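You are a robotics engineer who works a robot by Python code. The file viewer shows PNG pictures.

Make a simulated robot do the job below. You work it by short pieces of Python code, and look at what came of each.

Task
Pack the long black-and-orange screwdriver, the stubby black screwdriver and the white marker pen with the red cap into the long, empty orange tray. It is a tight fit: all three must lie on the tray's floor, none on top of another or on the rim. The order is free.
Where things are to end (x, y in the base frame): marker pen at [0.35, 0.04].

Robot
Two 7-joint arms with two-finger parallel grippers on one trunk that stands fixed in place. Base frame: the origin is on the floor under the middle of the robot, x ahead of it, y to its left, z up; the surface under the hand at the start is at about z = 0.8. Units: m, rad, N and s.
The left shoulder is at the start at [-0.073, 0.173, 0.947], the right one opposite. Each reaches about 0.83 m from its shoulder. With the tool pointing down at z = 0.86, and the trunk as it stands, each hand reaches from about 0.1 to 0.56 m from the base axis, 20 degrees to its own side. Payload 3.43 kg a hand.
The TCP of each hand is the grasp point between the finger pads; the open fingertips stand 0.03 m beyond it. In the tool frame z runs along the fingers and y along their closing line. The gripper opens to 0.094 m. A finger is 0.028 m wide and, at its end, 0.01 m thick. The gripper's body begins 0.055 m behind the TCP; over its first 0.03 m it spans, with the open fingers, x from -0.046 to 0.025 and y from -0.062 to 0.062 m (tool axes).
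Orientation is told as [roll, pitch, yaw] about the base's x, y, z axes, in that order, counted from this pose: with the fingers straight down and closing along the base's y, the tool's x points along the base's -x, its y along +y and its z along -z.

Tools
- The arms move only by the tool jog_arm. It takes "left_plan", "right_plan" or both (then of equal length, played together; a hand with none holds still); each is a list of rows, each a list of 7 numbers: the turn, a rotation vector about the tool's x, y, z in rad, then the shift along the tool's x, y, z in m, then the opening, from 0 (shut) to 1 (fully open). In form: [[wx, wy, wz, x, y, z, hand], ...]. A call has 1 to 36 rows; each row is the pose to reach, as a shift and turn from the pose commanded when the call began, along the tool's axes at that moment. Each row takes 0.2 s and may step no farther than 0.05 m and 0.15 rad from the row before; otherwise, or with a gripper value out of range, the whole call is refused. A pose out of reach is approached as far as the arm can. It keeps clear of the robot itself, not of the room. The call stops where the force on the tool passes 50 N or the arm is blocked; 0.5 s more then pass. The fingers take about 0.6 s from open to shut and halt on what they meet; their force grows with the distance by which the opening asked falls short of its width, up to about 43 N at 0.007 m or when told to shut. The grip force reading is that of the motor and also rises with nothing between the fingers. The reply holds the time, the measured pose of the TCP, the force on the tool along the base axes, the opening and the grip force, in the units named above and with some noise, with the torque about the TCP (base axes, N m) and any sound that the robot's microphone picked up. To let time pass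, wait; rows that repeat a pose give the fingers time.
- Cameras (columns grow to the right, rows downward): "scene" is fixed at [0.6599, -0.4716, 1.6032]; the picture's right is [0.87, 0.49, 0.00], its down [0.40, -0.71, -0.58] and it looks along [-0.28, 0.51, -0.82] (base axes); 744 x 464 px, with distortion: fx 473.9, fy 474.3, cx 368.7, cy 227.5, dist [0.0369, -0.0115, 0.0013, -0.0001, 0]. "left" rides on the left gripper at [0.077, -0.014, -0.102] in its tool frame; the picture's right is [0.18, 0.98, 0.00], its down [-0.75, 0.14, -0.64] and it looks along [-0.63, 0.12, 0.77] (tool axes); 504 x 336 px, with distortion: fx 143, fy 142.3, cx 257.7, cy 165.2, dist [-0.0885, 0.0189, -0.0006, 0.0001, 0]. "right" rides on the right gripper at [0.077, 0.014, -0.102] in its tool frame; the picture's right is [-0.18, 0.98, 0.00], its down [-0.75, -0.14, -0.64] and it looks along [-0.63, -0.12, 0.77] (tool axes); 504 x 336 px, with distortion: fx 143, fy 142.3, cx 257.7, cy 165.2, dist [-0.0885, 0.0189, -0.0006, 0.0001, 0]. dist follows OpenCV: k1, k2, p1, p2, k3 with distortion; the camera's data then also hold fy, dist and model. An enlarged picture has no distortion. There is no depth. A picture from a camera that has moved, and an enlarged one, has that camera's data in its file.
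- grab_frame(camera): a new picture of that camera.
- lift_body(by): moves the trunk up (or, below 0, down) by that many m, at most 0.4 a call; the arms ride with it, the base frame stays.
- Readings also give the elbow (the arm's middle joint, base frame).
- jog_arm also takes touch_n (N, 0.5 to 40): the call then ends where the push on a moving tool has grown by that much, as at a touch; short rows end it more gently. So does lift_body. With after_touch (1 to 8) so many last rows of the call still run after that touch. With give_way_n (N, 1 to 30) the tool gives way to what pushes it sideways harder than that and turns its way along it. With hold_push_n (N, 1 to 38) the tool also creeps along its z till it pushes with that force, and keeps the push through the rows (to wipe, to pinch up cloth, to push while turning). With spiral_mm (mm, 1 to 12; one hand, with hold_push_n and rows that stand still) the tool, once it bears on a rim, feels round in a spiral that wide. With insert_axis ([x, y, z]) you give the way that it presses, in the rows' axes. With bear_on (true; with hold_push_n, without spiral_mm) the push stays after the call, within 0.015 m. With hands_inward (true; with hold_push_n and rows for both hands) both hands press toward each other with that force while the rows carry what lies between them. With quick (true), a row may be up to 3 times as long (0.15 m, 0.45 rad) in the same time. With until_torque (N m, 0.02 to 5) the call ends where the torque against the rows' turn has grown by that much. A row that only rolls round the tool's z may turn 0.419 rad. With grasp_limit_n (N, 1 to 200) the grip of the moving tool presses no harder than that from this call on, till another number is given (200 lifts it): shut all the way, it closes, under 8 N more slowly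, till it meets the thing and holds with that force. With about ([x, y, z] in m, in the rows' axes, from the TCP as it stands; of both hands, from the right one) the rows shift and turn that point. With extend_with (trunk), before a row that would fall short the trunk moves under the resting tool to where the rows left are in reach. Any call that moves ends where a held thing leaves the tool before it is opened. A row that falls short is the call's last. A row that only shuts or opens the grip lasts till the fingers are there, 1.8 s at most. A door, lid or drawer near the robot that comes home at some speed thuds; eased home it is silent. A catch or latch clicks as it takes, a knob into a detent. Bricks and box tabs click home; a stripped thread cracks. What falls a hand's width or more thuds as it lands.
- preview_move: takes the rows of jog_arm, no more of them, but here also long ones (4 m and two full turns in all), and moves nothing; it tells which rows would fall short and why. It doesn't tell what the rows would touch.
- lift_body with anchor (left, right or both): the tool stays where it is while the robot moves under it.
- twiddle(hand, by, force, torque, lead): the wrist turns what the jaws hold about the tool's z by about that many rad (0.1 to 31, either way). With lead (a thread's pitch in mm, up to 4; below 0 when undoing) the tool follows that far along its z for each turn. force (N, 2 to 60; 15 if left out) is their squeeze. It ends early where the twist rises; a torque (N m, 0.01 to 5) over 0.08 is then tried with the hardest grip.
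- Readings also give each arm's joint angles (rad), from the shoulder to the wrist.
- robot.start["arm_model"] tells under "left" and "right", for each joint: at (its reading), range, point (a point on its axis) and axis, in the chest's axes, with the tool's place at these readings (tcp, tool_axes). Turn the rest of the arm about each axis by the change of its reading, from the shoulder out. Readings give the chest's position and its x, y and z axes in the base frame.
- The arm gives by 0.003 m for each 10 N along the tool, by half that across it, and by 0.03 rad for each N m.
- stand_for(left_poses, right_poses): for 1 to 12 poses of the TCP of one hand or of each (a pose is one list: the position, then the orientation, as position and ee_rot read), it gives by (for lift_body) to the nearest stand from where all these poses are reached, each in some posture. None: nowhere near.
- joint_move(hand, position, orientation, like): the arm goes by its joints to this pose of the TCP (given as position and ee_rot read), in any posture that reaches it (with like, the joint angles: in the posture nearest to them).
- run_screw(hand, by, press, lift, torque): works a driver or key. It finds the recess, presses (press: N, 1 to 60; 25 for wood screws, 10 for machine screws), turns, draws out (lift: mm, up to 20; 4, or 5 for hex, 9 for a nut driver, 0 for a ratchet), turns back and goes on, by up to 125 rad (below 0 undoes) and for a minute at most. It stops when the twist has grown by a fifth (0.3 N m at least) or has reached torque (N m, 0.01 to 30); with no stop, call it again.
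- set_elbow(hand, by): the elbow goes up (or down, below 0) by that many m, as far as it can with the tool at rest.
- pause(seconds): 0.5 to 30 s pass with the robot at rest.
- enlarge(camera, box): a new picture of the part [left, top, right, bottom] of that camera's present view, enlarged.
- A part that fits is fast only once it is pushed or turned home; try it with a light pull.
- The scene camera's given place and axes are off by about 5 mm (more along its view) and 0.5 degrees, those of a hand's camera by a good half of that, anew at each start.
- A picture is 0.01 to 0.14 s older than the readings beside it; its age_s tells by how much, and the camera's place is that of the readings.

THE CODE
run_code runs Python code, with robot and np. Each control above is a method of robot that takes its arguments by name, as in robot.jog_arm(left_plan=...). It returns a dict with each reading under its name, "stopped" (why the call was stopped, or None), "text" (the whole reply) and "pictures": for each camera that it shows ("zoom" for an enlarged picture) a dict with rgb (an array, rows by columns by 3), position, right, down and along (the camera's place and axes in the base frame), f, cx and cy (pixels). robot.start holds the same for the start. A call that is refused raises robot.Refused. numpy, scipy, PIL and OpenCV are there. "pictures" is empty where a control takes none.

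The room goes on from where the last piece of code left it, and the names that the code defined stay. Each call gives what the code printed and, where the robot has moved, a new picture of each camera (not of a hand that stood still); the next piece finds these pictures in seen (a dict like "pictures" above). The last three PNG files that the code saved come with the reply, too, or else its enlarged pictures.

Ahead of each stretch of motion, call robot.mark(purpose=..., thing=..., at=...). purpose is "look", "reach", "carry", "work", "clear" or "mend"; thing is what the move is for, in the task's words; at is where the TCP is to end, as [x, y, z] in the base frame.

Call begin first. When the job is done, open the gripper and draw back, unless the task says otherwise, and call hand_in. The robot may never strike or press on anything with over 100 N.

Request:
begin()

```text
The code runs in /workdir/runs/start0.
clock: 0.0
left_position: [0.4045, 0.1427, 1.0594]
left_ee_rot: [0.0, -0.003, 0.0]
left_ft_force: [-0.4, -0.7, -0.4]
left_ft_torque: [-0.01, 0.01, 0.01]
left_gripper_width: 0.0943
left_grasp_force: 0.1
left_joint angles: [-0.415, 0.396, -0.063, 1.031, -0.365, 1.658, 0.284]
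left_elbow: [0.1189, 0.2115, 1.2068]
right_position: [0.3891, -0.1842, 1.0448]
right_ee_rot: [0.0, 0.0, 0.0]
right_ft_force: [0.7, -0.4, 0.8]
right_ft_torque: [-0.03, 0.01, -0.03]
right_gripper_width: 0.0939
right_grasp_force: 0.0
right_joint angles: [-0.204, 0.29, 0.12, 1.199, -0.419, 1.588, 0.267]
right_elbow: [0.0988, -0.2459, 1.2136]
trunk travel left (down, up): [-0.225, 0.11]
chest position: [-0.1033, -0.0008, 0.9527]
chest axes: [[0.9847, -0.0002, -0.1744], [0.0002, 1.0, 0.0], [0.1744, 0.0, 0.9847]]
at 0 s; pictures: scene, right, left
```

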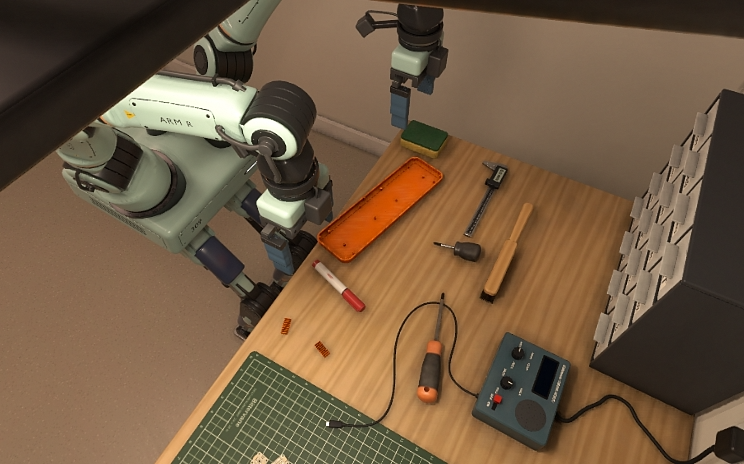

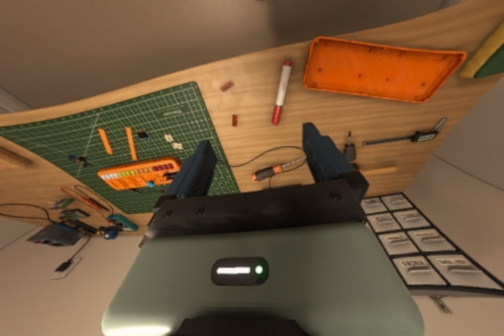

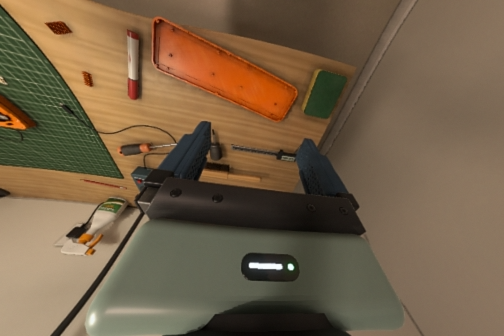

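```python
from PIL import Image
import cv2, pickle
print(robot.start.keys())
P=robot.start['pictures']
for k,v in P.items():
    print(k,{a:(b if a!='rgb' else b.shape) for a,b in v.items()})
print(robot.start['arm_model'])
Z={}
Z['tray']=robot.enlarge(camera='scene',box=[300,140,460,280])['pictures']['zoom']
Z['mark']=robot.enlarge(camera='scene',box=[290,230,410,330])['pictures']['zoom']
Z['long']=robot.enlarge(camera='scene',box=[360,280,500,420])['pictures']['zoom']
for k,v in Z.items():
    print(k,{a:(b if a!='rgb' else b.shape) for a,b in v.items()})
```

```text
dict_keys(['stopped', 'text', 'clock', 'left_position', 'left_ee_rot', 'left_ft_force', 'left_ft_torque', 'left_gripper_width', 'left_grasp_force', 'left_joint angles', 'left_elbow', 'right_position', 'right_ee_rot', 'right_ft_force', 'right_ft_torque', 'right_gripper_width', 'right_grasp_force', 'right_joint angles', 'right_elbow', 'trunk travel left (down, up)', 'chest position', 'chest axes', 'pictures', 'arm_model'])
scene {'position': array([ 0.6599, -0.4716,  1.6032]), 'right': array([0.8744, 0.4853, 0.    ]), 'down': array([ 0.3958, -0.7132, -0.5785]), 'along': array([-0.2808,  0.5058, -0.8157]), 'f': 473.9, 'cx': 368.7, 'cy': 227.5, 'fy': 474.3, 'dist': array([ 0.0369, -0.0115,  0.0013, -0.0001,  0.    ]), 'model': 'radial', 'age_s': 0.043, 'rgb': (464, 744, 3)}
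right {'position': array([ 0.3105, -0.1688,  1.1456]), 'right': array([0.1834, 0.983 , 0.0025]), 'down': array([ 0.753 , -0.1421,  0.6425]), 'along': array([ 0.6319, -0.1159, -0.7663]), 'f': 143.0, 'cx': 257.7, 'cy': 165.2, 'fy': 142.3, 'dist': array([-0.0885,  0.0189, -0.0006,  0.0001,  0.    ]), 'model': 'radial', 'age_s': 0.045, 'rgb': (336, 504, 3)}
left {'position': array([0.3286, 0.1291, 1.1619]), 'right': array([-0.1834,  0.9831,  0.0016]), 'down': array([0.753 , 0.1393, 0.6431]), 'along': array([ 0.632 ,  0.1191, -0.7657]), 'f': 143.0, 'cx': 257.7, 'cy': 165.2, 'fy': 142.3, 'dist': array([-0.0885,  0.0189, -0.0006,  0.0001,  0.    ]), 'model': 'radial', 'age_s': 0.038, 'rgb': (336, 504, 3)}
{'left': {'at': [-0.41609, 0.39706, -0.06283, 1.03097, -0.36512, 1.65894, 0.28431], 'range': [[-2.25147, 2.25147], [-1.46608, 2.05949], [-2.56563, 2.56563], [0.03491, 2.56563], [-2.86234, 2.86234], [-2.00713, 2.00713], [-3.00197, 3.00197]], 'point': [[0.03, 0.1192, -0.1485], [0.03, 0.1734, 0.0], [0.0642, 0.1898, 0.089], [0.1748, 0.2129, 0.2875], [0.2579, 0.1992, 0.3444], [0.4453, 0.1426, 0.3959], [0.4576, 0.1426, 0.327]], 'axis': [[0.0, 0.3429, 0.9394], [0.4041, 0.8593, -0.3137], [-0.3537, -0.1694, -0.9199], [0.3503, 0.8879, -0.2982], [-0.9258, 0.2798, -0.2544], [0.2763, 0.9598, 0.0499], [-0.1757, -0.0007, 0.9845]], 'slides': [False, False, False, False, False, False, False], 'tcp': [0.4813, 0.1427, 0.1941], 'tool_axes': [[-0.9845, 0.0002, -0.1757], [0.0001, 1.0, 0.0007], [0.1757, 0.0007, -0.9845]]}, 'right': {'at': [-0.20508, 0.28955, 0.12078, 1.19904, -0.41905, 1.58842, 0.26721], 'range': [[-2.25147, 2.25147], [-1.46608, 2.05949], [-2.56563, 2.56563], [0.03491, 2.56563], [-2.86234, 2.86234], [-2.00713, 2.00713], [-3.00197, 3.00197]], 'point': [[0.03, -0.1192, -0.1485], [0.03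, -0.1734, 0.0], [0.057, -0.1999, 0.089], [0.1523, -0.2479, 0.291], [0.24, -0.2369, 0.3412], [0.4315, -0.1835, 0.3788], [0.4438, -0.1835, 0.3099]], 'axis': [[0.0, 0.3429, -0.9394], [-0.2036, 0.9197, 0.3357], [0.2795, -0.274, 0.9202], [-0.3152, 0.8791, 0.3575], [0.9465, 0.2638, 0.1859], [-0.2598, 0.9646, -0.0459], [0.1748, 0.0003, -0.9846]], 'slides': [False, False, False, False, False, False, False], 'tcp': [0.4674, -0.1835, 0.177], 'tool_axes': [[-0.9846, 0.0002, -0.1748], [0.0001, 1.0, 0.0003], [0.1748, 0.0003, -0.9846]]}}
tray {'position': array([ 0.6599, -0.4716,  1.6032]), 'right': array([0.8744, 0.4853, 0.    ]), 'down': array([ 0.3958, -0.7132, -0.5785]), 'along': array([-0.2808,  0.5058, -0.8157]), 'f': 1565.3, 'cx': 334.7, 'cy': 288.5, 'age_s': 0.043, 'rgb': (462, 744, 3)}
mark {'position': array([ 0.6599, -0.4716,  1.6032]), 'right': array([0.8744, 0.4853, 0.    ]), 'down': array([ 0.3958, -0.7132, -0.5785]), 'along': array([-0.2808,  0.5058, -0.8157]), 'f': 2195.4, 'cx': 458.4, 'cy': -11.5, 'age_s': 0.043, 'rgb': (462, 744, 3)}
long {'position': array([ 0.6599, -0.4716,  1.6032]), 'right': array([0.8744, 0.4853, 0.    ]), 'down': array([ 0.3958, -0.7132, -0.5785]), 'along': array([-0.2808,  0.5058, -0.8157]), 'f': 1578.2, 'cx': 168.4, 'cy': -174.2, 'age_s': 0.043, 'rgb': (462, 744, 3)}
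at 0 s; pictures: 002_zoom.png, 003_zoom.png, 004_zoom.png
```

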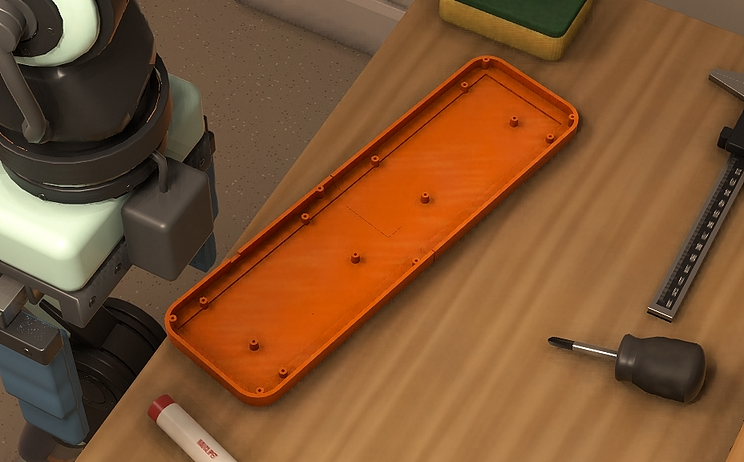

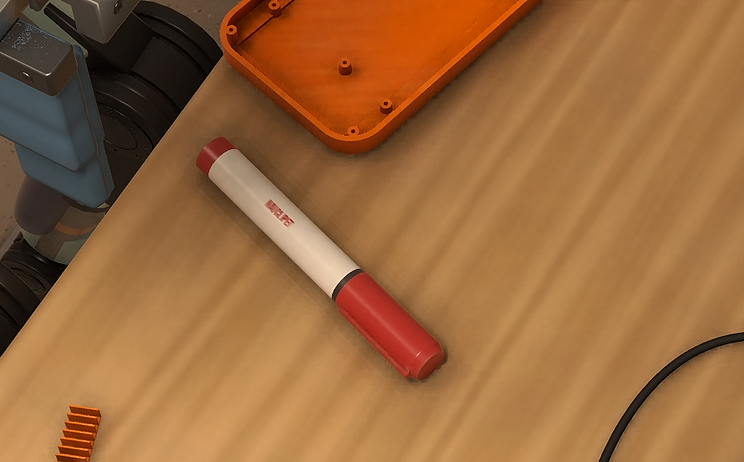

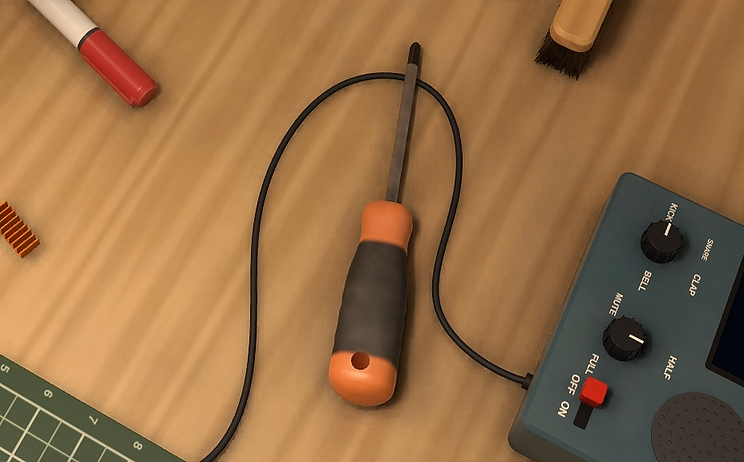

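```python
def ray(c,u,v):
    if 'dist' in c:
        K=np.array([[c['f'],0,c['cx']],[0,c['fy'],c['cy']],[0,0,1]])
        p=cv2.undistortPointsIter(np.array([[[u,v]]],float),K,np.array(c['dist']),None,None,(3,100,1e-9))[0,0]
    else:
        p=np.array([(u-c['cx'])/c['f'],(v-c['cy'])/c['f']])
    d=np.array(c['right'])*p[0]+np.array(c['down'])*p[1]+np.array(c['along'])
    return np.array(c['position']),d/np.linalg.norm(d)
def onz(c,u,v,z):
    o,d=ray(c,u,v); return o+d*(z-o[2])/d[2]
def proj(c,p):
    q=np.array(p)-c['position']; x,y,z=q@c['right'],q@c['down'],q@c['along']
    x/=z;y/=z
    if 'dist' in c:
        k1,k2,p1,p2,k3=c['dist'];r2=x*x+y*y;s=1+k1*r2+k2*r2*r2+k3*r2**3
        x,y=x*s+2*p1*x*y+p2*(r2+2*x*x),y*s+p1*(r2+2*y*y)+2*p2*x*y
        return np.array([c['f']*x+c['cx'],c['fy']*y+c['cy']])
    return np.array([c['f']*x+c['cx'],c['f']*y+c['cy']])
def tri(*obs):
    A=np.zeros((3,3));b=np.zeros(3);R=[]
    for c,u,v in obs:
        o,d=ray(c,u,v);M=np.eye(3)-np.outer(d,d);A+=M;b+=M@o;R.append((o,M))
    p=np.linalg.solve(A,b)
    return p,[round(float(np.linalg.norm(M@(p-o))),4) for o,M in R]
np.set_printoptions(precision=4,suppress=True)
Z['Lt']=robot.enlarge(camera='left',box=[140,5,310,125])['pictures']['zoom']
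Z['Rt']=robot.enlarge(camera='right',box=[295,20,475,130])['pictures']['zoom']
Z['Rl']=robot.enlarge(camera='right',box=[235,50,375,190])['pictures']['zoom']
for k in ['Lt','Rt','Rl']:
    print(k,{a:(b if a!='rgb' else b.shape) for a,b in Z[k].items()})
```

```text
Lt {'position': array([0.3286, 0.1291, 1.1619]), 'right': array([-0.1834,  0.9831,  0.0016]), 'down': array([0.753 , 0.1393, 0.6431]), 'along': array([ 0.632 ,  0.1191, -0.7657]), 'f': 343.2, 'cx': 340.0, 'cy': 429.6, 'age_s': 0.038, 'rgb': (332, 504, 3)}
Rt {'position': array([ 0.3105, -0.1688,  1.1456]), 'right': array([0.1834, 0.983 , 0.0025]), 'down': array([ 0.753 , -0.1421,  0.6425]), 'along': array([ 0.6319, -0.1159, -0.7663]), 'f': 355.4, 'cx': -93.9, 'cy': 411.9, 'age_s': 0.045, 'rgb': (332, 504, 3)}
Rl {'position': array([ 0.3105, -0.1688,  1.1456]), 'right': array([0.1834, 0.983 , 0.0025]), 'down': array([ 0.753 , -0.1421,  0.6425]), 'along': array([ 0.6319, -0.1159, -0.7663]), 'f': 308.2, 'cx': 138.6, 'cy': 274.5, 'age_s': 0.045, 'rgb': (332, 504, 3)}
at 0 s; pictures: 005_zoom.png, 006_zoom.png, 007_zoom.png
```

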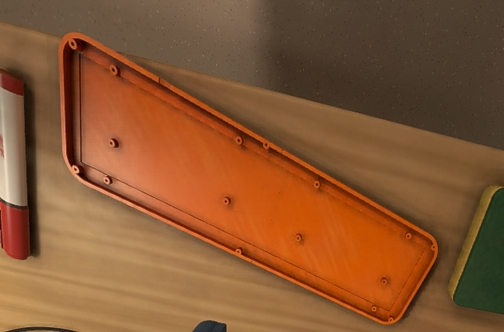

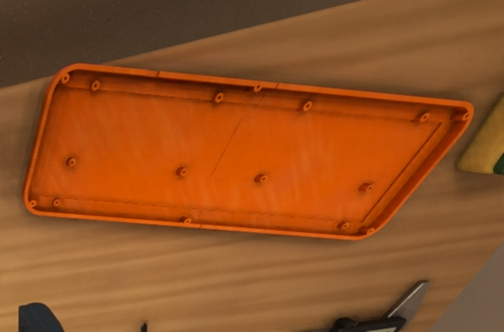

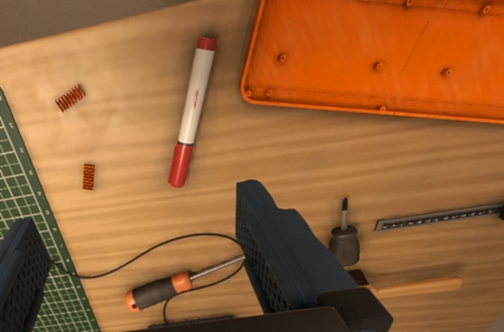

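```python
posts={
'A':[(254,344),(113.5,143),(72,162)],
'B':[(355.5,257.5),(226.5,202),(182,172)],
'C':[(425,197),(299,238),(262.5,179)],
'D':[(514,120.5),(385,281),(368,187.5)],
'e1':[(203.5,300),(113.5,70.5),(95,86)],
'e2':[(305.5,216),(238.5,141),(219,97.5)],
'e3':[(375,158.5),(317,184),(308,105.5)],
'e4':[(464.5,84.5),(408.5,236),(424,117.5)],
'f1':[(283,372),(107,180),(56.5,203)],
'f4':[(551,136.5),(374.5,309),(345.5,226)],
'c1':[(173,318),(72.5,44.5),(65,78)],
'c2':[(260,390),(75,170),(32.5,204)],
'c3':[(486,60.5),(434,247),(466.5,116.5)],
'c4':[(571.5,116.5),(391,320),(371,231.5)],
'm1':[(321,188.5),(266,145.5),(258,87.5)],
'm2':[(415.5,261),(238.5,251.5),(187.5,220)],
}
PP={}
for k,(a,b,c) in posts.items():
    p,e=tri((Z['tray'],*a),(Z['Lt'],*b),(Z['Rt'],*c))
    p2,e2=tri((Z['Lt'],*b),(Z['Rt'],*c))
    PP[k]=p
    print(k,p,e,p2,e2)
Z['t1']=robot.enlarge(camera='scene',box=[305,195,405,270])['pictures']['zoom']
Z['t2']=robot.enlarge(camera='scene',box=[365,148,465,223])['pictures']['zoom']
Z['st']=robot.enlarge(camera='scene',box=[410,215,510,285])['pictures']['zoom']
```

```text
A [ 0.3631 -0.0441  0.8115] [0.0038, 0.0012, 0.0031] [ 0.3624 -0.0461  0.8084] [0.0002, 0.0002]
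B [0.3861 0.0423 0.8112] [0.0041, 0.0011, 0.0032] [0.3857 0.0406 0.808 ] [0.0002, 0.0002]
C [0.4024 0.1065 0.8113] [0.0041, 0.0015, 0.0028] [0.4021 0.1052 0.8085] [0.0001, 0.0001]
D [0.4247 0.1941 0.8103] [0.0044, 0.002, 0.0026] [0.4244 0.1927 0.8079] [0.0002, 0.0002]
e1 [ 0.321  -0.0336  0.8146] [0.0042, 0.0008, 0.0038] [ 0.3201 -0.0359  0.8103] [0.0, 0.0]
e2 [0.3434 0.0532 0.8142] [0.0046, 0.0011, 0.0037] [0.3427 0.0514 0.8103] [0.0002, 0.0002]
e3 [0.3595 0.1172 0.8135] [0.0046, 0.0016, 0.0032] [0.3589 0.1158 0.8103] [0.0, 0.0]
e4 [0.3822 0.2042 0.813 ] [0.0049, 0.002, 0.0031] [0.3819 0.2029 0.81  ] [0.0, 0.0]
f1 [ 0.389  -0.054   0.8132] [0.004, 0.0015, 0.0031] [ 0.3885 -0.0562  0.81  ] [0.0004, 0.0004]
f4 [0.4527 0.1907 0.8127] [0.0048, 0.0023, 0.0028] [0.4522 0.189  0.8105] [0.0, 0.0]
c1 [ 0.3132 -0.0559  0.8187] [0.0041, 0.0008, 0.0037] [ 0.3122 -0.0583  0.8147] [0.0001, 0.0001]
c2 [ 0.3854 -0.0745  0.8189] [0.0042, 0.001, 0.0036] [ 0.3849 -0.0771  0.8152] [0.0001, 0.0001]
c3 [0.3862 0.2292 0.8162] [0.0044, 0.0022, 0.0024] [0.3857 0.2277 0.8144] [0.0002, 0.0002]
c4 [0.459  0.2093 0.8176] [0.0046, 0.0021, 0.0027] [0.4588 0.2079 0.8152] [0.0002, 0.0002]
m1 [0.3423 0.0751 0.8177] [0.0047, 0.0015, 0.0035] [0.3415 0.0734 0.8143] [0.0, 0.0]
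m2 [0.4219 0.0538 0.8169] [0.0046, 0.0013, 0.0035] [0.4216 0.052  0.8138] [0.0005, 0.0005]
at 0 s; pictures: 008_zoom.png, 009_zoom.png, 010_zoom.png
```

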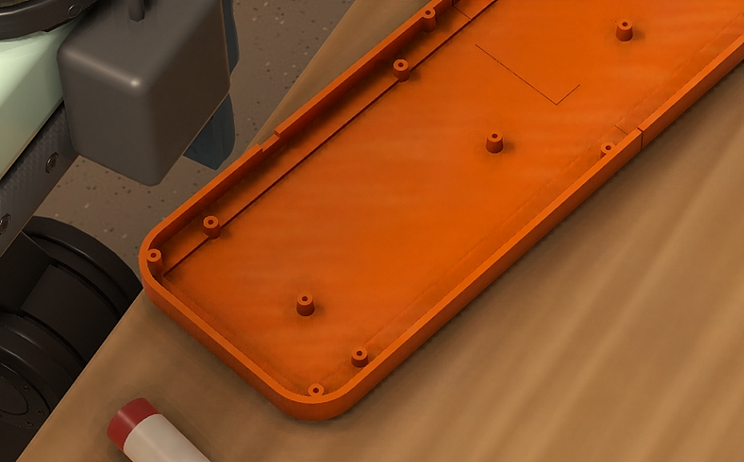

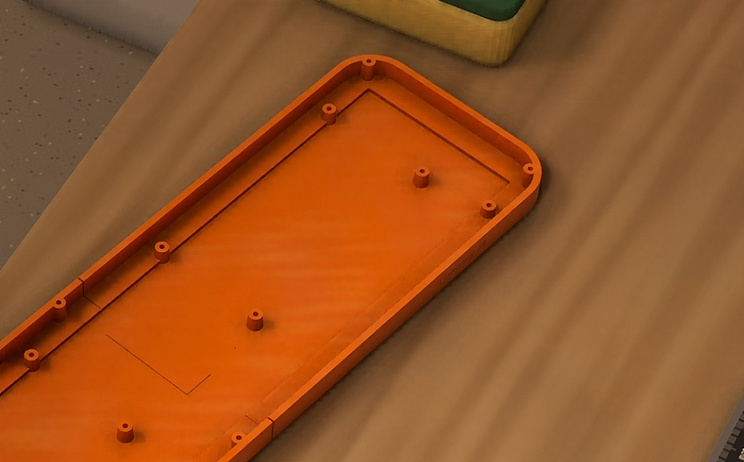

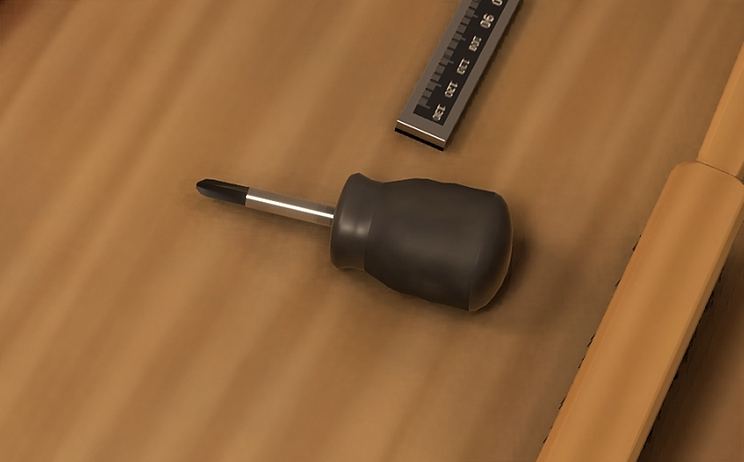

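```python
Z['Ll']=robot.enlarge(camera='left',box=[110,115,190,175])['pictures']['zoom']
Z['Rl2']=robot.enlarge(camera='right',box=[245,145,320,195])['pictures']['zoom']
Z['Ls']=robot.enlarge(camera='left',box=[190,120,265,170])['pictures']['zoom']
```

```text
at 0 s; pictures: 011_zoom.png, 012_zoom.png, 013_zoom.png
```

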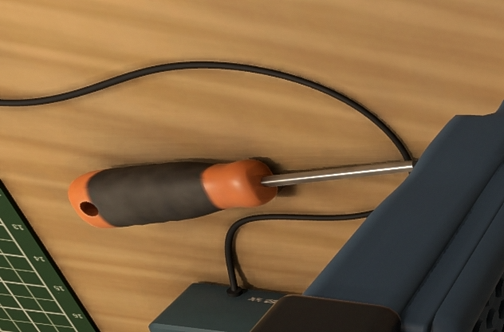

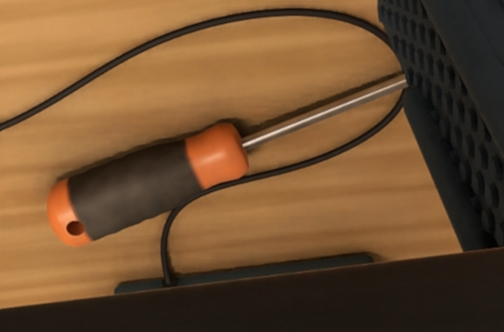

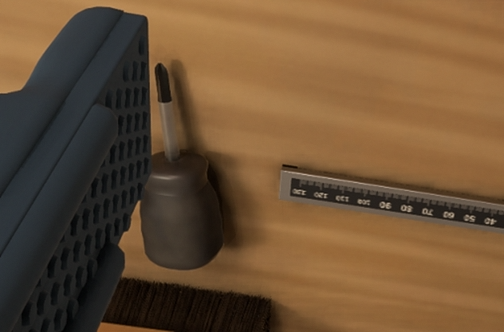

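```python
Z['Rs']=robot.enlarge(camera='right',box=[320,120,395,170])['pictures']['zoom']
Z['Lm']=robot.enlarge(camera='left',box=[70,22,170,108])['pictures']['zoom']
Z['Rm']=robot.enlarge(camera='right',box=[215,52,325,132])['pictures']['zoom']
```

```text
at 0 s; pictures: 014_zoom.png, 015_zoom.png, 016_zoom.png
```

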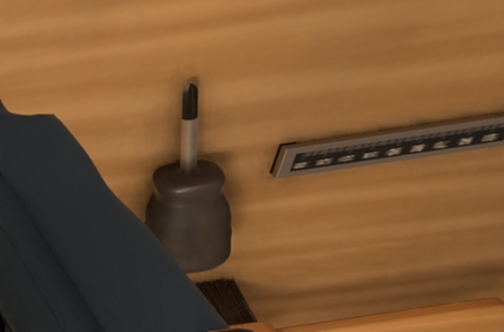

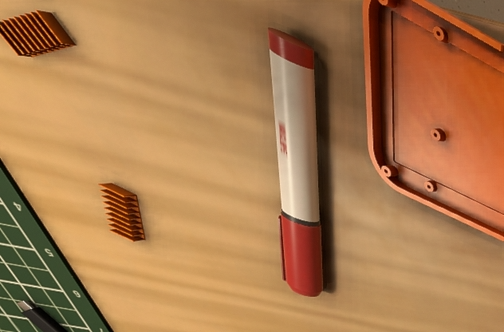

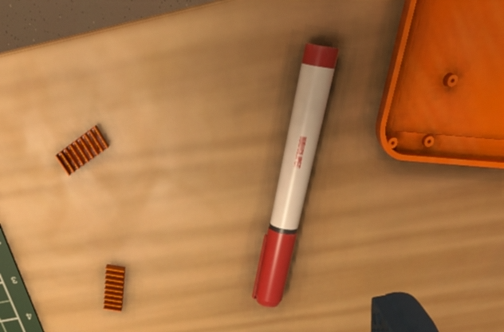

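```python
from scipy.optimize import least_squares
from scipy.spatial.transform import Rotation as Rot
obs={k:[('tray',a),('Lt',b),('Rt',c)] for k,(a,b,c) in posts.items()}
obs['stip']=[('st',(196,186)),('Ls',(160,63)),('Rs',(191,83))]
obs['sbnd']=[('st',(247,196)),('Ls',(165,101)),('Rs',(190,120))]
obs['lhole']=[('long',(359.5,360.5)),('Ll',(89,209)),('Rl2',(75,228))]
obs['mtxt']=[('mark',(280,213)),('Lm',(283,139)),('Rm',(301,152))]
camof=lambda k: 0 if k in('tray','mark','long','t1','t2','st') else (1 if k[0]=='L' else 2)
def corr(c,d):
    R=Rot.from_rotvec(d[3:]).as_matrix()
    o=dict(c); o['position']=np.array(c['position'])+d[:3]
    for a in('right','down','along'): o[a]=R@np.array(c[a])
    return o
keys=list(obs)
X0=np.array([tri(*[(Z[n],*uv) for n,uv in obs[k]])[0] for k in keys])
def res(x):
    D=x[:18].reshape(3,6);X=x[18:].reshape(-1,3);r=[]
    for k,p in zip(keys,X):
        for n,uv in obs[k]:
            r+=list((proj(corr(Z[n],D[camof(n)]),p)-uv)/(0.8 if k in posts else 2.0))
    r+=list(D[0]/np.array([.004]*3+[.006]*3))+list(D[1]/np.array([.002]*3+[.0035]*3))+list(D[2]/np.array([.002]*3+[.0035]*3))
    return np.array(r)
s=least_squares(res,np.r_[np.zeros(18),X0.ravel()])
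D=s.x[:18].reshape(3,6);X=dict(zip(keys,s.x[18:].reshape(-1,3)))
print(D,np.sqrt(np.mean(s.fun**2)))
for k in keys: print(k,X[k])
ZC={k:corr(v,D[camof(k)]) for k,v in Z.items()}
```

```text
[[-0.0018 -0.0032 -0.0004 -0.0037  0.0001 -0.0002]
 [ 0.0001 -0.0002 -0.0002  0.0005  0.      0.0006]
 [ 0.0004  0.001   0.0003 -0.0003  0.0005  0.0008]] 0.32091965660542704
A [ 0.3625 -0.0457  0.8087]
B [0.3855 0.0409 0.809 ]
C [0.4017 0.1051 0.8095]
D [0.4239 0.1924 0.8091]
e1 [ 0.3203 -0.0351  0.8117]
e2 [0.3427 0.0519 0.8118]
e3 [0.3588 0.1159 0.8115]
e4 [0.3816 0.2025 0.8116]
f1 [ 0.3885 -0.0557  0.8106]
f4 [0.452  0.1892 0.8114]
c1 [ 0.3124 -0.0575  0.8157]
c2 [ 0.3849 -0.0762  0.8162]
c3 [0.3855 0.2274 0.8153]
c4 [0.4582 0.2074 0.8166]
m1 [0.3416 0.0738 0.8155]
m2 [0.4214 0.0525 0.8149]
stip [0.5167 0.0427 0.8085]
sbnd [0.5325 0.0447 0.8117]
lhole [ 0.6268 -0.2321  0.8324]
mtxt [ 0.3793 -0.1257  0.819 ]
at 0 s; pictures: none, as the robot has not moved
```

```python
from PIL import ImageDraw
cen=(X['c1']+X['c2']+X['c3']+X['c4'])/4
U=(X['c3']+X['c4']-X['c1']-X['c2']);U[2]=0;U/=np.linalg.norm(U)
V=np.array([U[1],-U[0],0])
print(cen,U,V,np.degrees(np.arctan2(U[1],U[0])))
for k in posts: print(k,np.round([(X[k]-cen)@U*1000,(X[k]-cen)@V*1000,X[k][2]*1000],1))
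def projN(c,Pn):
    q=Pn-c['position'];x,y,z=q@c['right'],q@c['down'],q@c['along'];x=x/z;y=y/z
    if 'dist' in c:
        k1,k2,p1,p2,k3=c['dist'];r2=x*x+y*y;s=1+k1*r2+k2*r2*r2+k3*r2**3
        x,y=x*s+2*p1*x*y+p2*(r2+2*x*x),y*s+p1*(r2+2*y*y)+2*p2*x*y
        return c['f']*x+c['cx'],c['fy']*y+c['cy']
    return c['f']*x+c['cx'],c['f']*y+c['cy']
def ortho(c,o,a,b,ar,br,z,s=4,grid=10):
    aa=np.arange(ar[0],ar[1],1/s)/1000;bb=np.arange(br[0],br[1],1/s)/1000
    Pn=np.array([o[0],o[1],z])+aa[None,:,None]*a+bb[:,None,None]*b
    x,y=projN(c,Pn)
    im=cv2.remap(c['rgb'],x.astype(np.float32),y.astype(np.float32),cv2.INTER_CUBIC)
    im=Image.fromarray(im);d=ImageDraw.Draw(im,'RGBA')
    if grid:
        for t in range(int(np.ceil(ar[0]/grid))*grid,ar[1],grid):
            d.line([((t-ar[0])*s,0),((t-ar[0])*s,im.size[1])],fill=(0,255,255,60));d.text(((t-ar[0])*s+1,0),str(t),fill=(255,255,255))
        for t in range(int(np.ceil(br[0]/grid))*grid,br[1],grid):
            d.line([(0,(t-br[0])*s),(im.size[0],(t-br[0])*s)],fill=(0,255,255,60));d.text((0,(t-br[0])*s),str(t),fill=(255,255,255))
    return im
def vstack(ims):
    W=max(i.size[0] for i in ims);o=Image.new('RGB',(W,sum(i.size[1] for i in ims)));y=0
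    for i in ims:o.paste(i,(0,y));y+=i.size[1]
    return o
vstack([ortho(ZC[n],cen,U,V,(-165,165),(-55,55),0.817) for n in('tray','Lt','Rt')]).save('a.png')
print('target',(np.array([.35,.04,0])-cen)@U,(np.array([.35,.04,0])-cen)@V)
```

```text
[0.3852 0.0753 0.816 ] [0.2492 0.9684 0.    ] [ 0.9684 -0.2492  0.    ] 75.56729102522459
A [-122.8    8.1  808.7]
B [-33.2   8.8 809. ]
C [ 33.    8.5 809.5]
D [123.    8.3 809.1]
e1 [-123.1  -35.4  811.7]
e2 [-33.3 -35.4 811.8]
e3 [ 32.7 -35.7 811.5]
e4 [122.3 -35.3 811.6]
f1 [-126.    35.8  810.6]
f4 [126.9  36.2 811.4]
c1 [-146.8  -37.4  815.7]
c2 [-146.8   37.4  816.2]
c3 [147.4 -37.7 815.3]
c4 [146.2  37.7 816.6]
m1 [-12.4 -41.9 815.5]
m2 [-13.1  40.7 814.9]
target -0.042963332885295365 -0.025340968295422914
at 0 s; pictures: a.png
```

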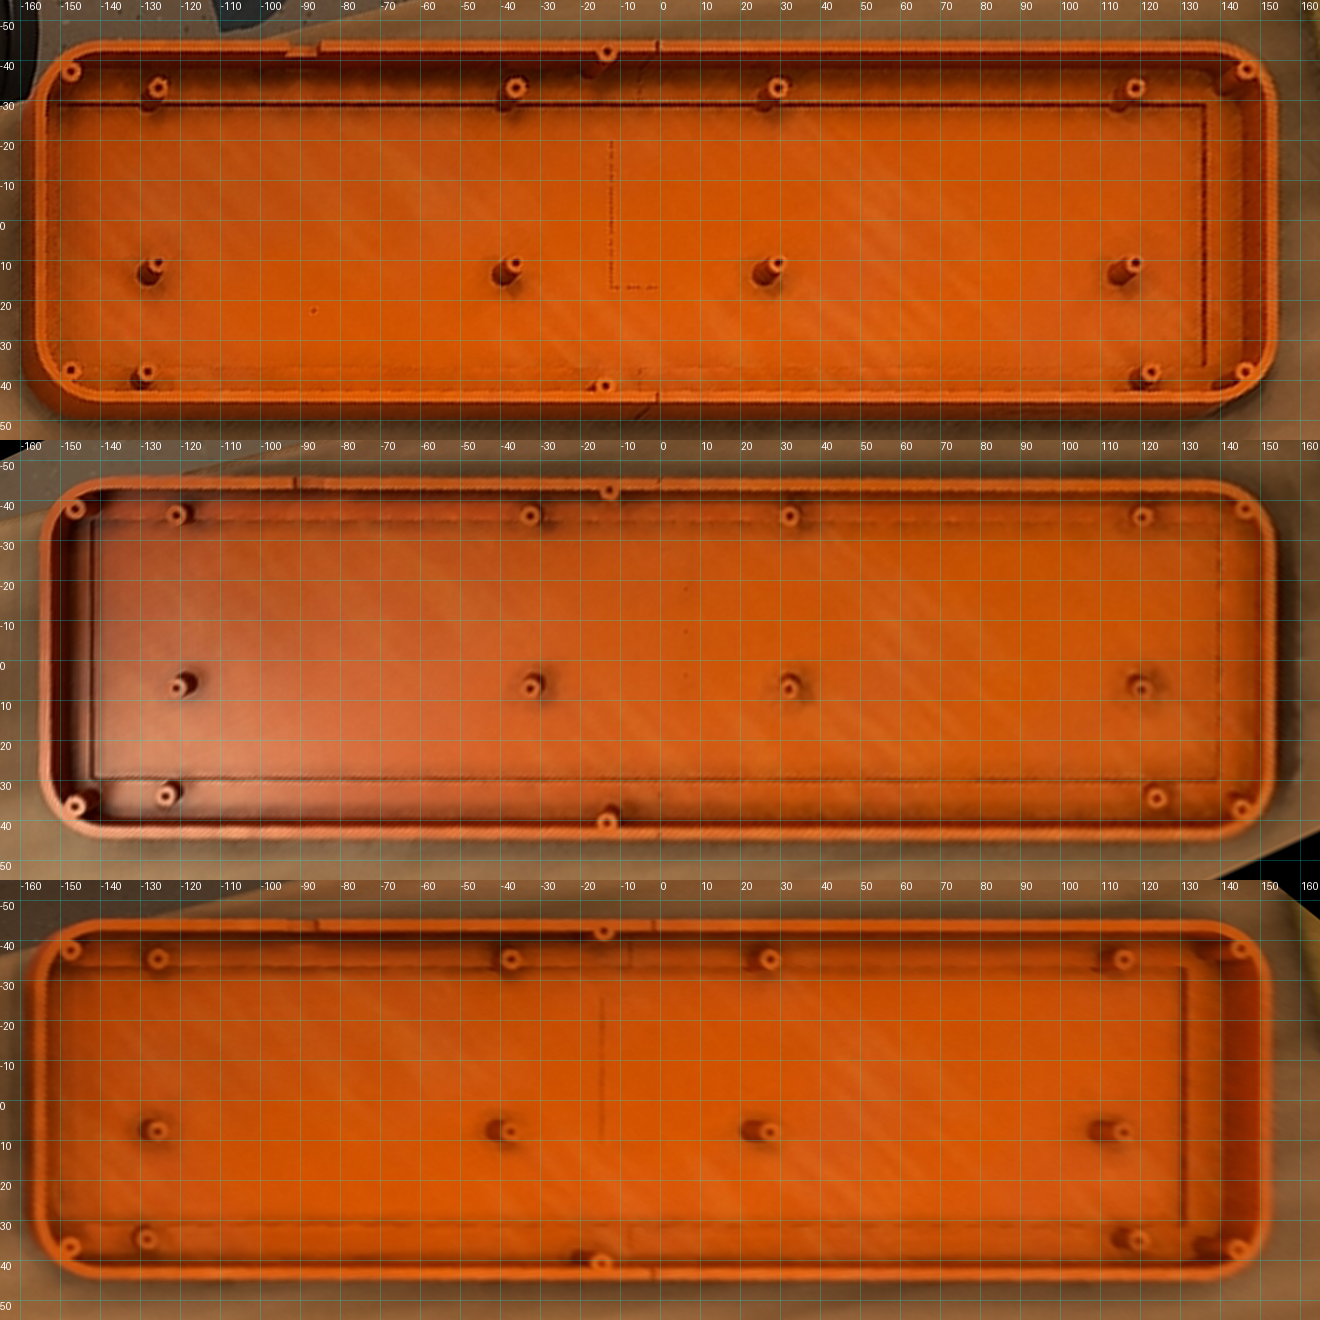

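```python
def frame(p,q):
    a=np.array(q)-np.array(p);a[2]=0;L=np.linalg.norm(a);a/=L
    return np.array(p),a,np.array([a[1],-a[0],0]),L
m0=onz(ZC['Rm'],321,46,0.81);m1=onz(ZC['Rm'],267,305,0.81)
print(m0,m1,frame(m0,m1))
o,a,b,L=frame(m0,m1)
vstack([ortho(ZC[n],o,a,b,(-15,145),(-20,20),0.81,s=7) for n in('mark','Lm','Rm')]).save('a.png')
l0=onz(ZC['long'],361,405,0.816);l1=onz(ZC['long'],415.5,42,0.812)
print(l0,l1,frame(l0,l1))
o,a,b,L=frame(l0,l1)
vstack([ortho(ZC[n],o,a,b,(-15,230),(-30,30),0.816,s=5) for n in('long','Ll','Rl2')]).save('b.png')
s0=onz(ZC['st'],510,255,0.818);s1=X['stip']
print(s0,s1,frame(s0,s1))
o,a,b,L=frame(s0,s1)
vstack([ortho(ZC[n],o,a,b,(-20,100),(-30,30),0.817,s=6) for n in('st','Ls','Rs')]).save('c.png')
```

```text
[ 0.3362 -0.1114  0.81  ] [ 0.4666 -0.1522  0.81  ] (array([ 0.3362, -0.1114,  0.81  ]), array([ 0.9545, -0.2982,  0.    ]), array([-0.2982, -0.9545,  0.    ]), np.float64(0.13661682624249835))
[ 0.636  -0.2459  0.816 ] [ 0.579  -0.0509  0.812 ] (array([ 0.636 , -0.2459,  0.816 ]), array([-0.2806,  0.9598,  0.    ]), array([0.9598, 0.2806, 0.    ]), np.float64(0.20318785847435886))
[0.6097 0.0591 0.818 ] [0.5167 0.0427 0.8085] (array([0.6097, 0.0591, 0.818 ]), array([-0.9847, -0.1742,  0.    ]), array([-0.1742,  0.9847,  0.    ]), np.float64(0.09441929814783898))
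at 0 s; pictures: a.png, b.png, c.png
```

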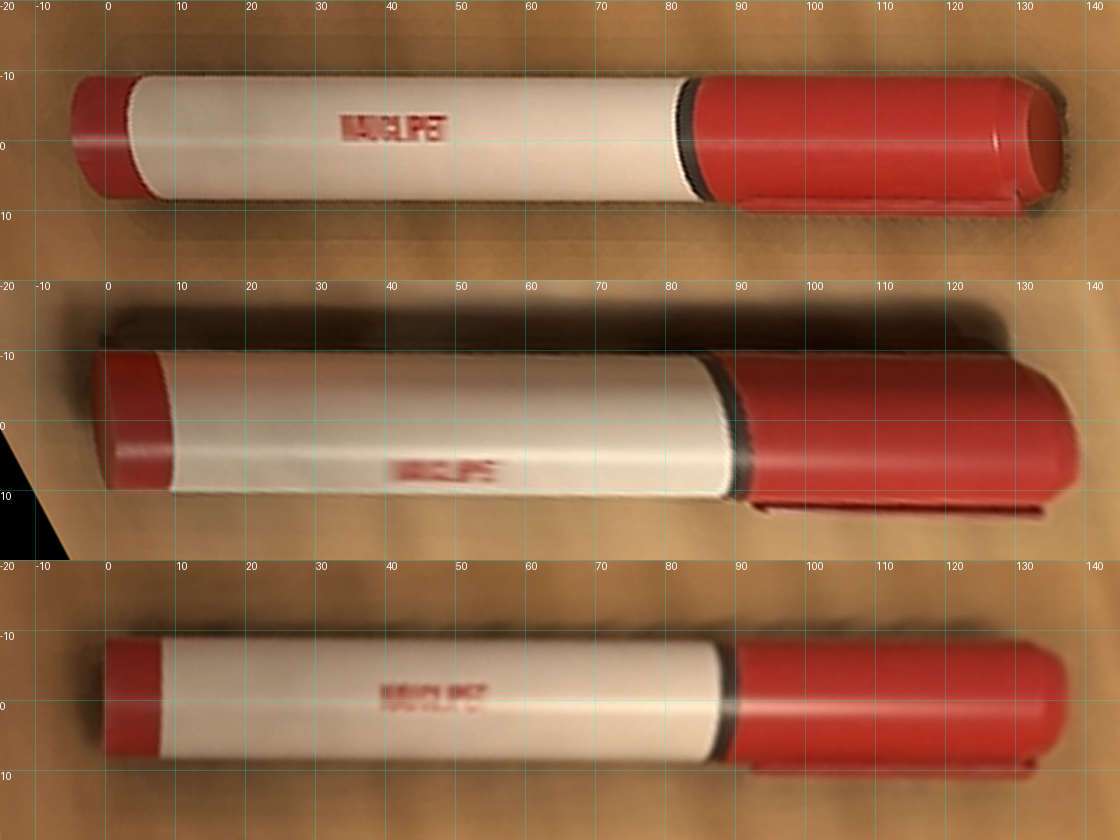

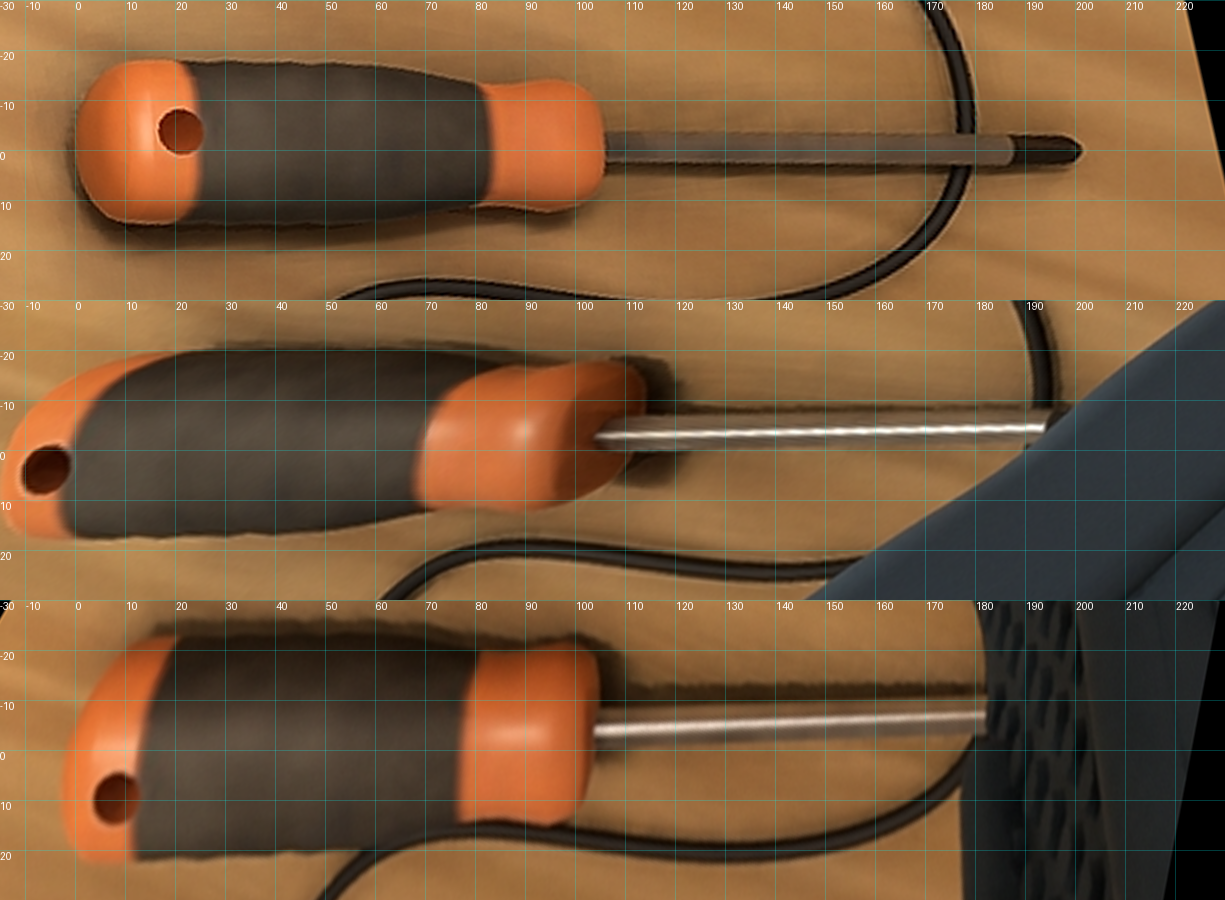

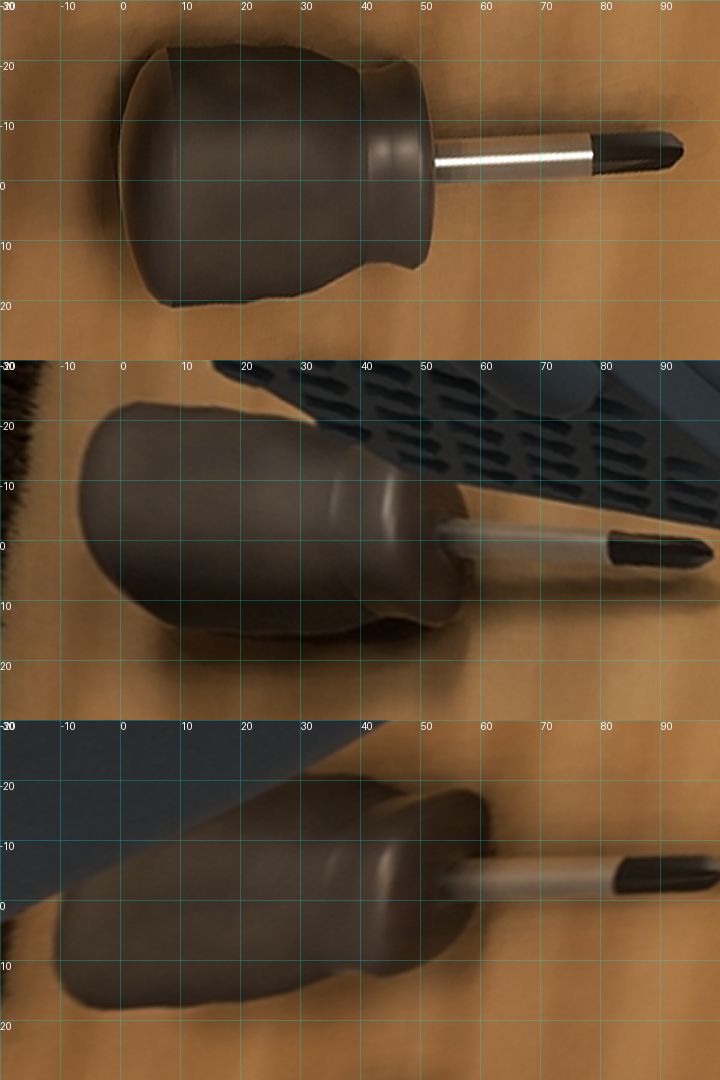

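```python
R0=np.diag([-1.,1,-1])
def Rof(rpy): return Rot.from_euler('xyz',rpy).as_matrix()@R0
def rpyof(R): return Rot.from_matrix(R@R0).as_euler('xyz')
rad=np.radians
def T(u,v,z): 
    p=cen+U*u/1000+V*v/1000;p[2]=z;return p
Lp=[[0.5885,0.0528,0.84,0,0,rad(8.2)],[0.5885,0.0528,0.91,0,0,rad(8.2)],[*T(93,-4,0.843),0,0,rad(75.6)]]
for name,Rp in dict(pos=[[0.39,-0.128,0.835,0,0,rad(-17.3)],[*T(-57,-20,0.838),0,0,rad(75.6)],[0.615,-0.2,0.84,rad(-15),0,rad(106)],[0.615,-0.2,0.91,rad(-15),0,rad(106)],[*T(-63,17,0.843),rad(-15),0,rad(75.6)]],
   neg=[[0.39,-0.128,0.835,0,0,rad(-17.3)],[*T(-57,-20,0.838),0,0,rad(-104.4)],[0.615,-0.2,0.84,rad(15),0,rad(-74)],[0.615,-0.2,0.91,rad(15),0,rad(-74)],[*T(-63,17,0.843),rad(15),0,rad(-104.4)]]).items():
    print(name,Rof(Rp[2][3:])[:,2])
    print(robot.stand_for(left_poses=[list(map(float,p)) for p in Lp],right_poses=[list(map(float,p)) for p in Rp])['text'])
print(robot.stand_for(left_poses=[list(map(float,p)) for p in Lp])['text'])
f1=robot.enlarge(camera='scene',box=[365,55,465,135])['pictures']['zoom']
f2=robot.enlarge(camera='scene',box=[245,200,345,285])['pictures']['zoom']
Image.fromarray(f1['rgb']).save('a.png');Image.fromarray(f2['rgb']).save('b.png')
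vstack([ortho(ZC[n],cen,U,V,(-165,165),(-55,55),0.8065) for n in('tray','Lt','Rt')]).save('c.png')
```

```text
pos [ 0.2488  0.0713 -0.9659]
by: None
neg [ 0.2488  0.0713 -0.9659]
by: None
by: None
at 0 s; pictures: scene, a.png, b.png, c.png
```

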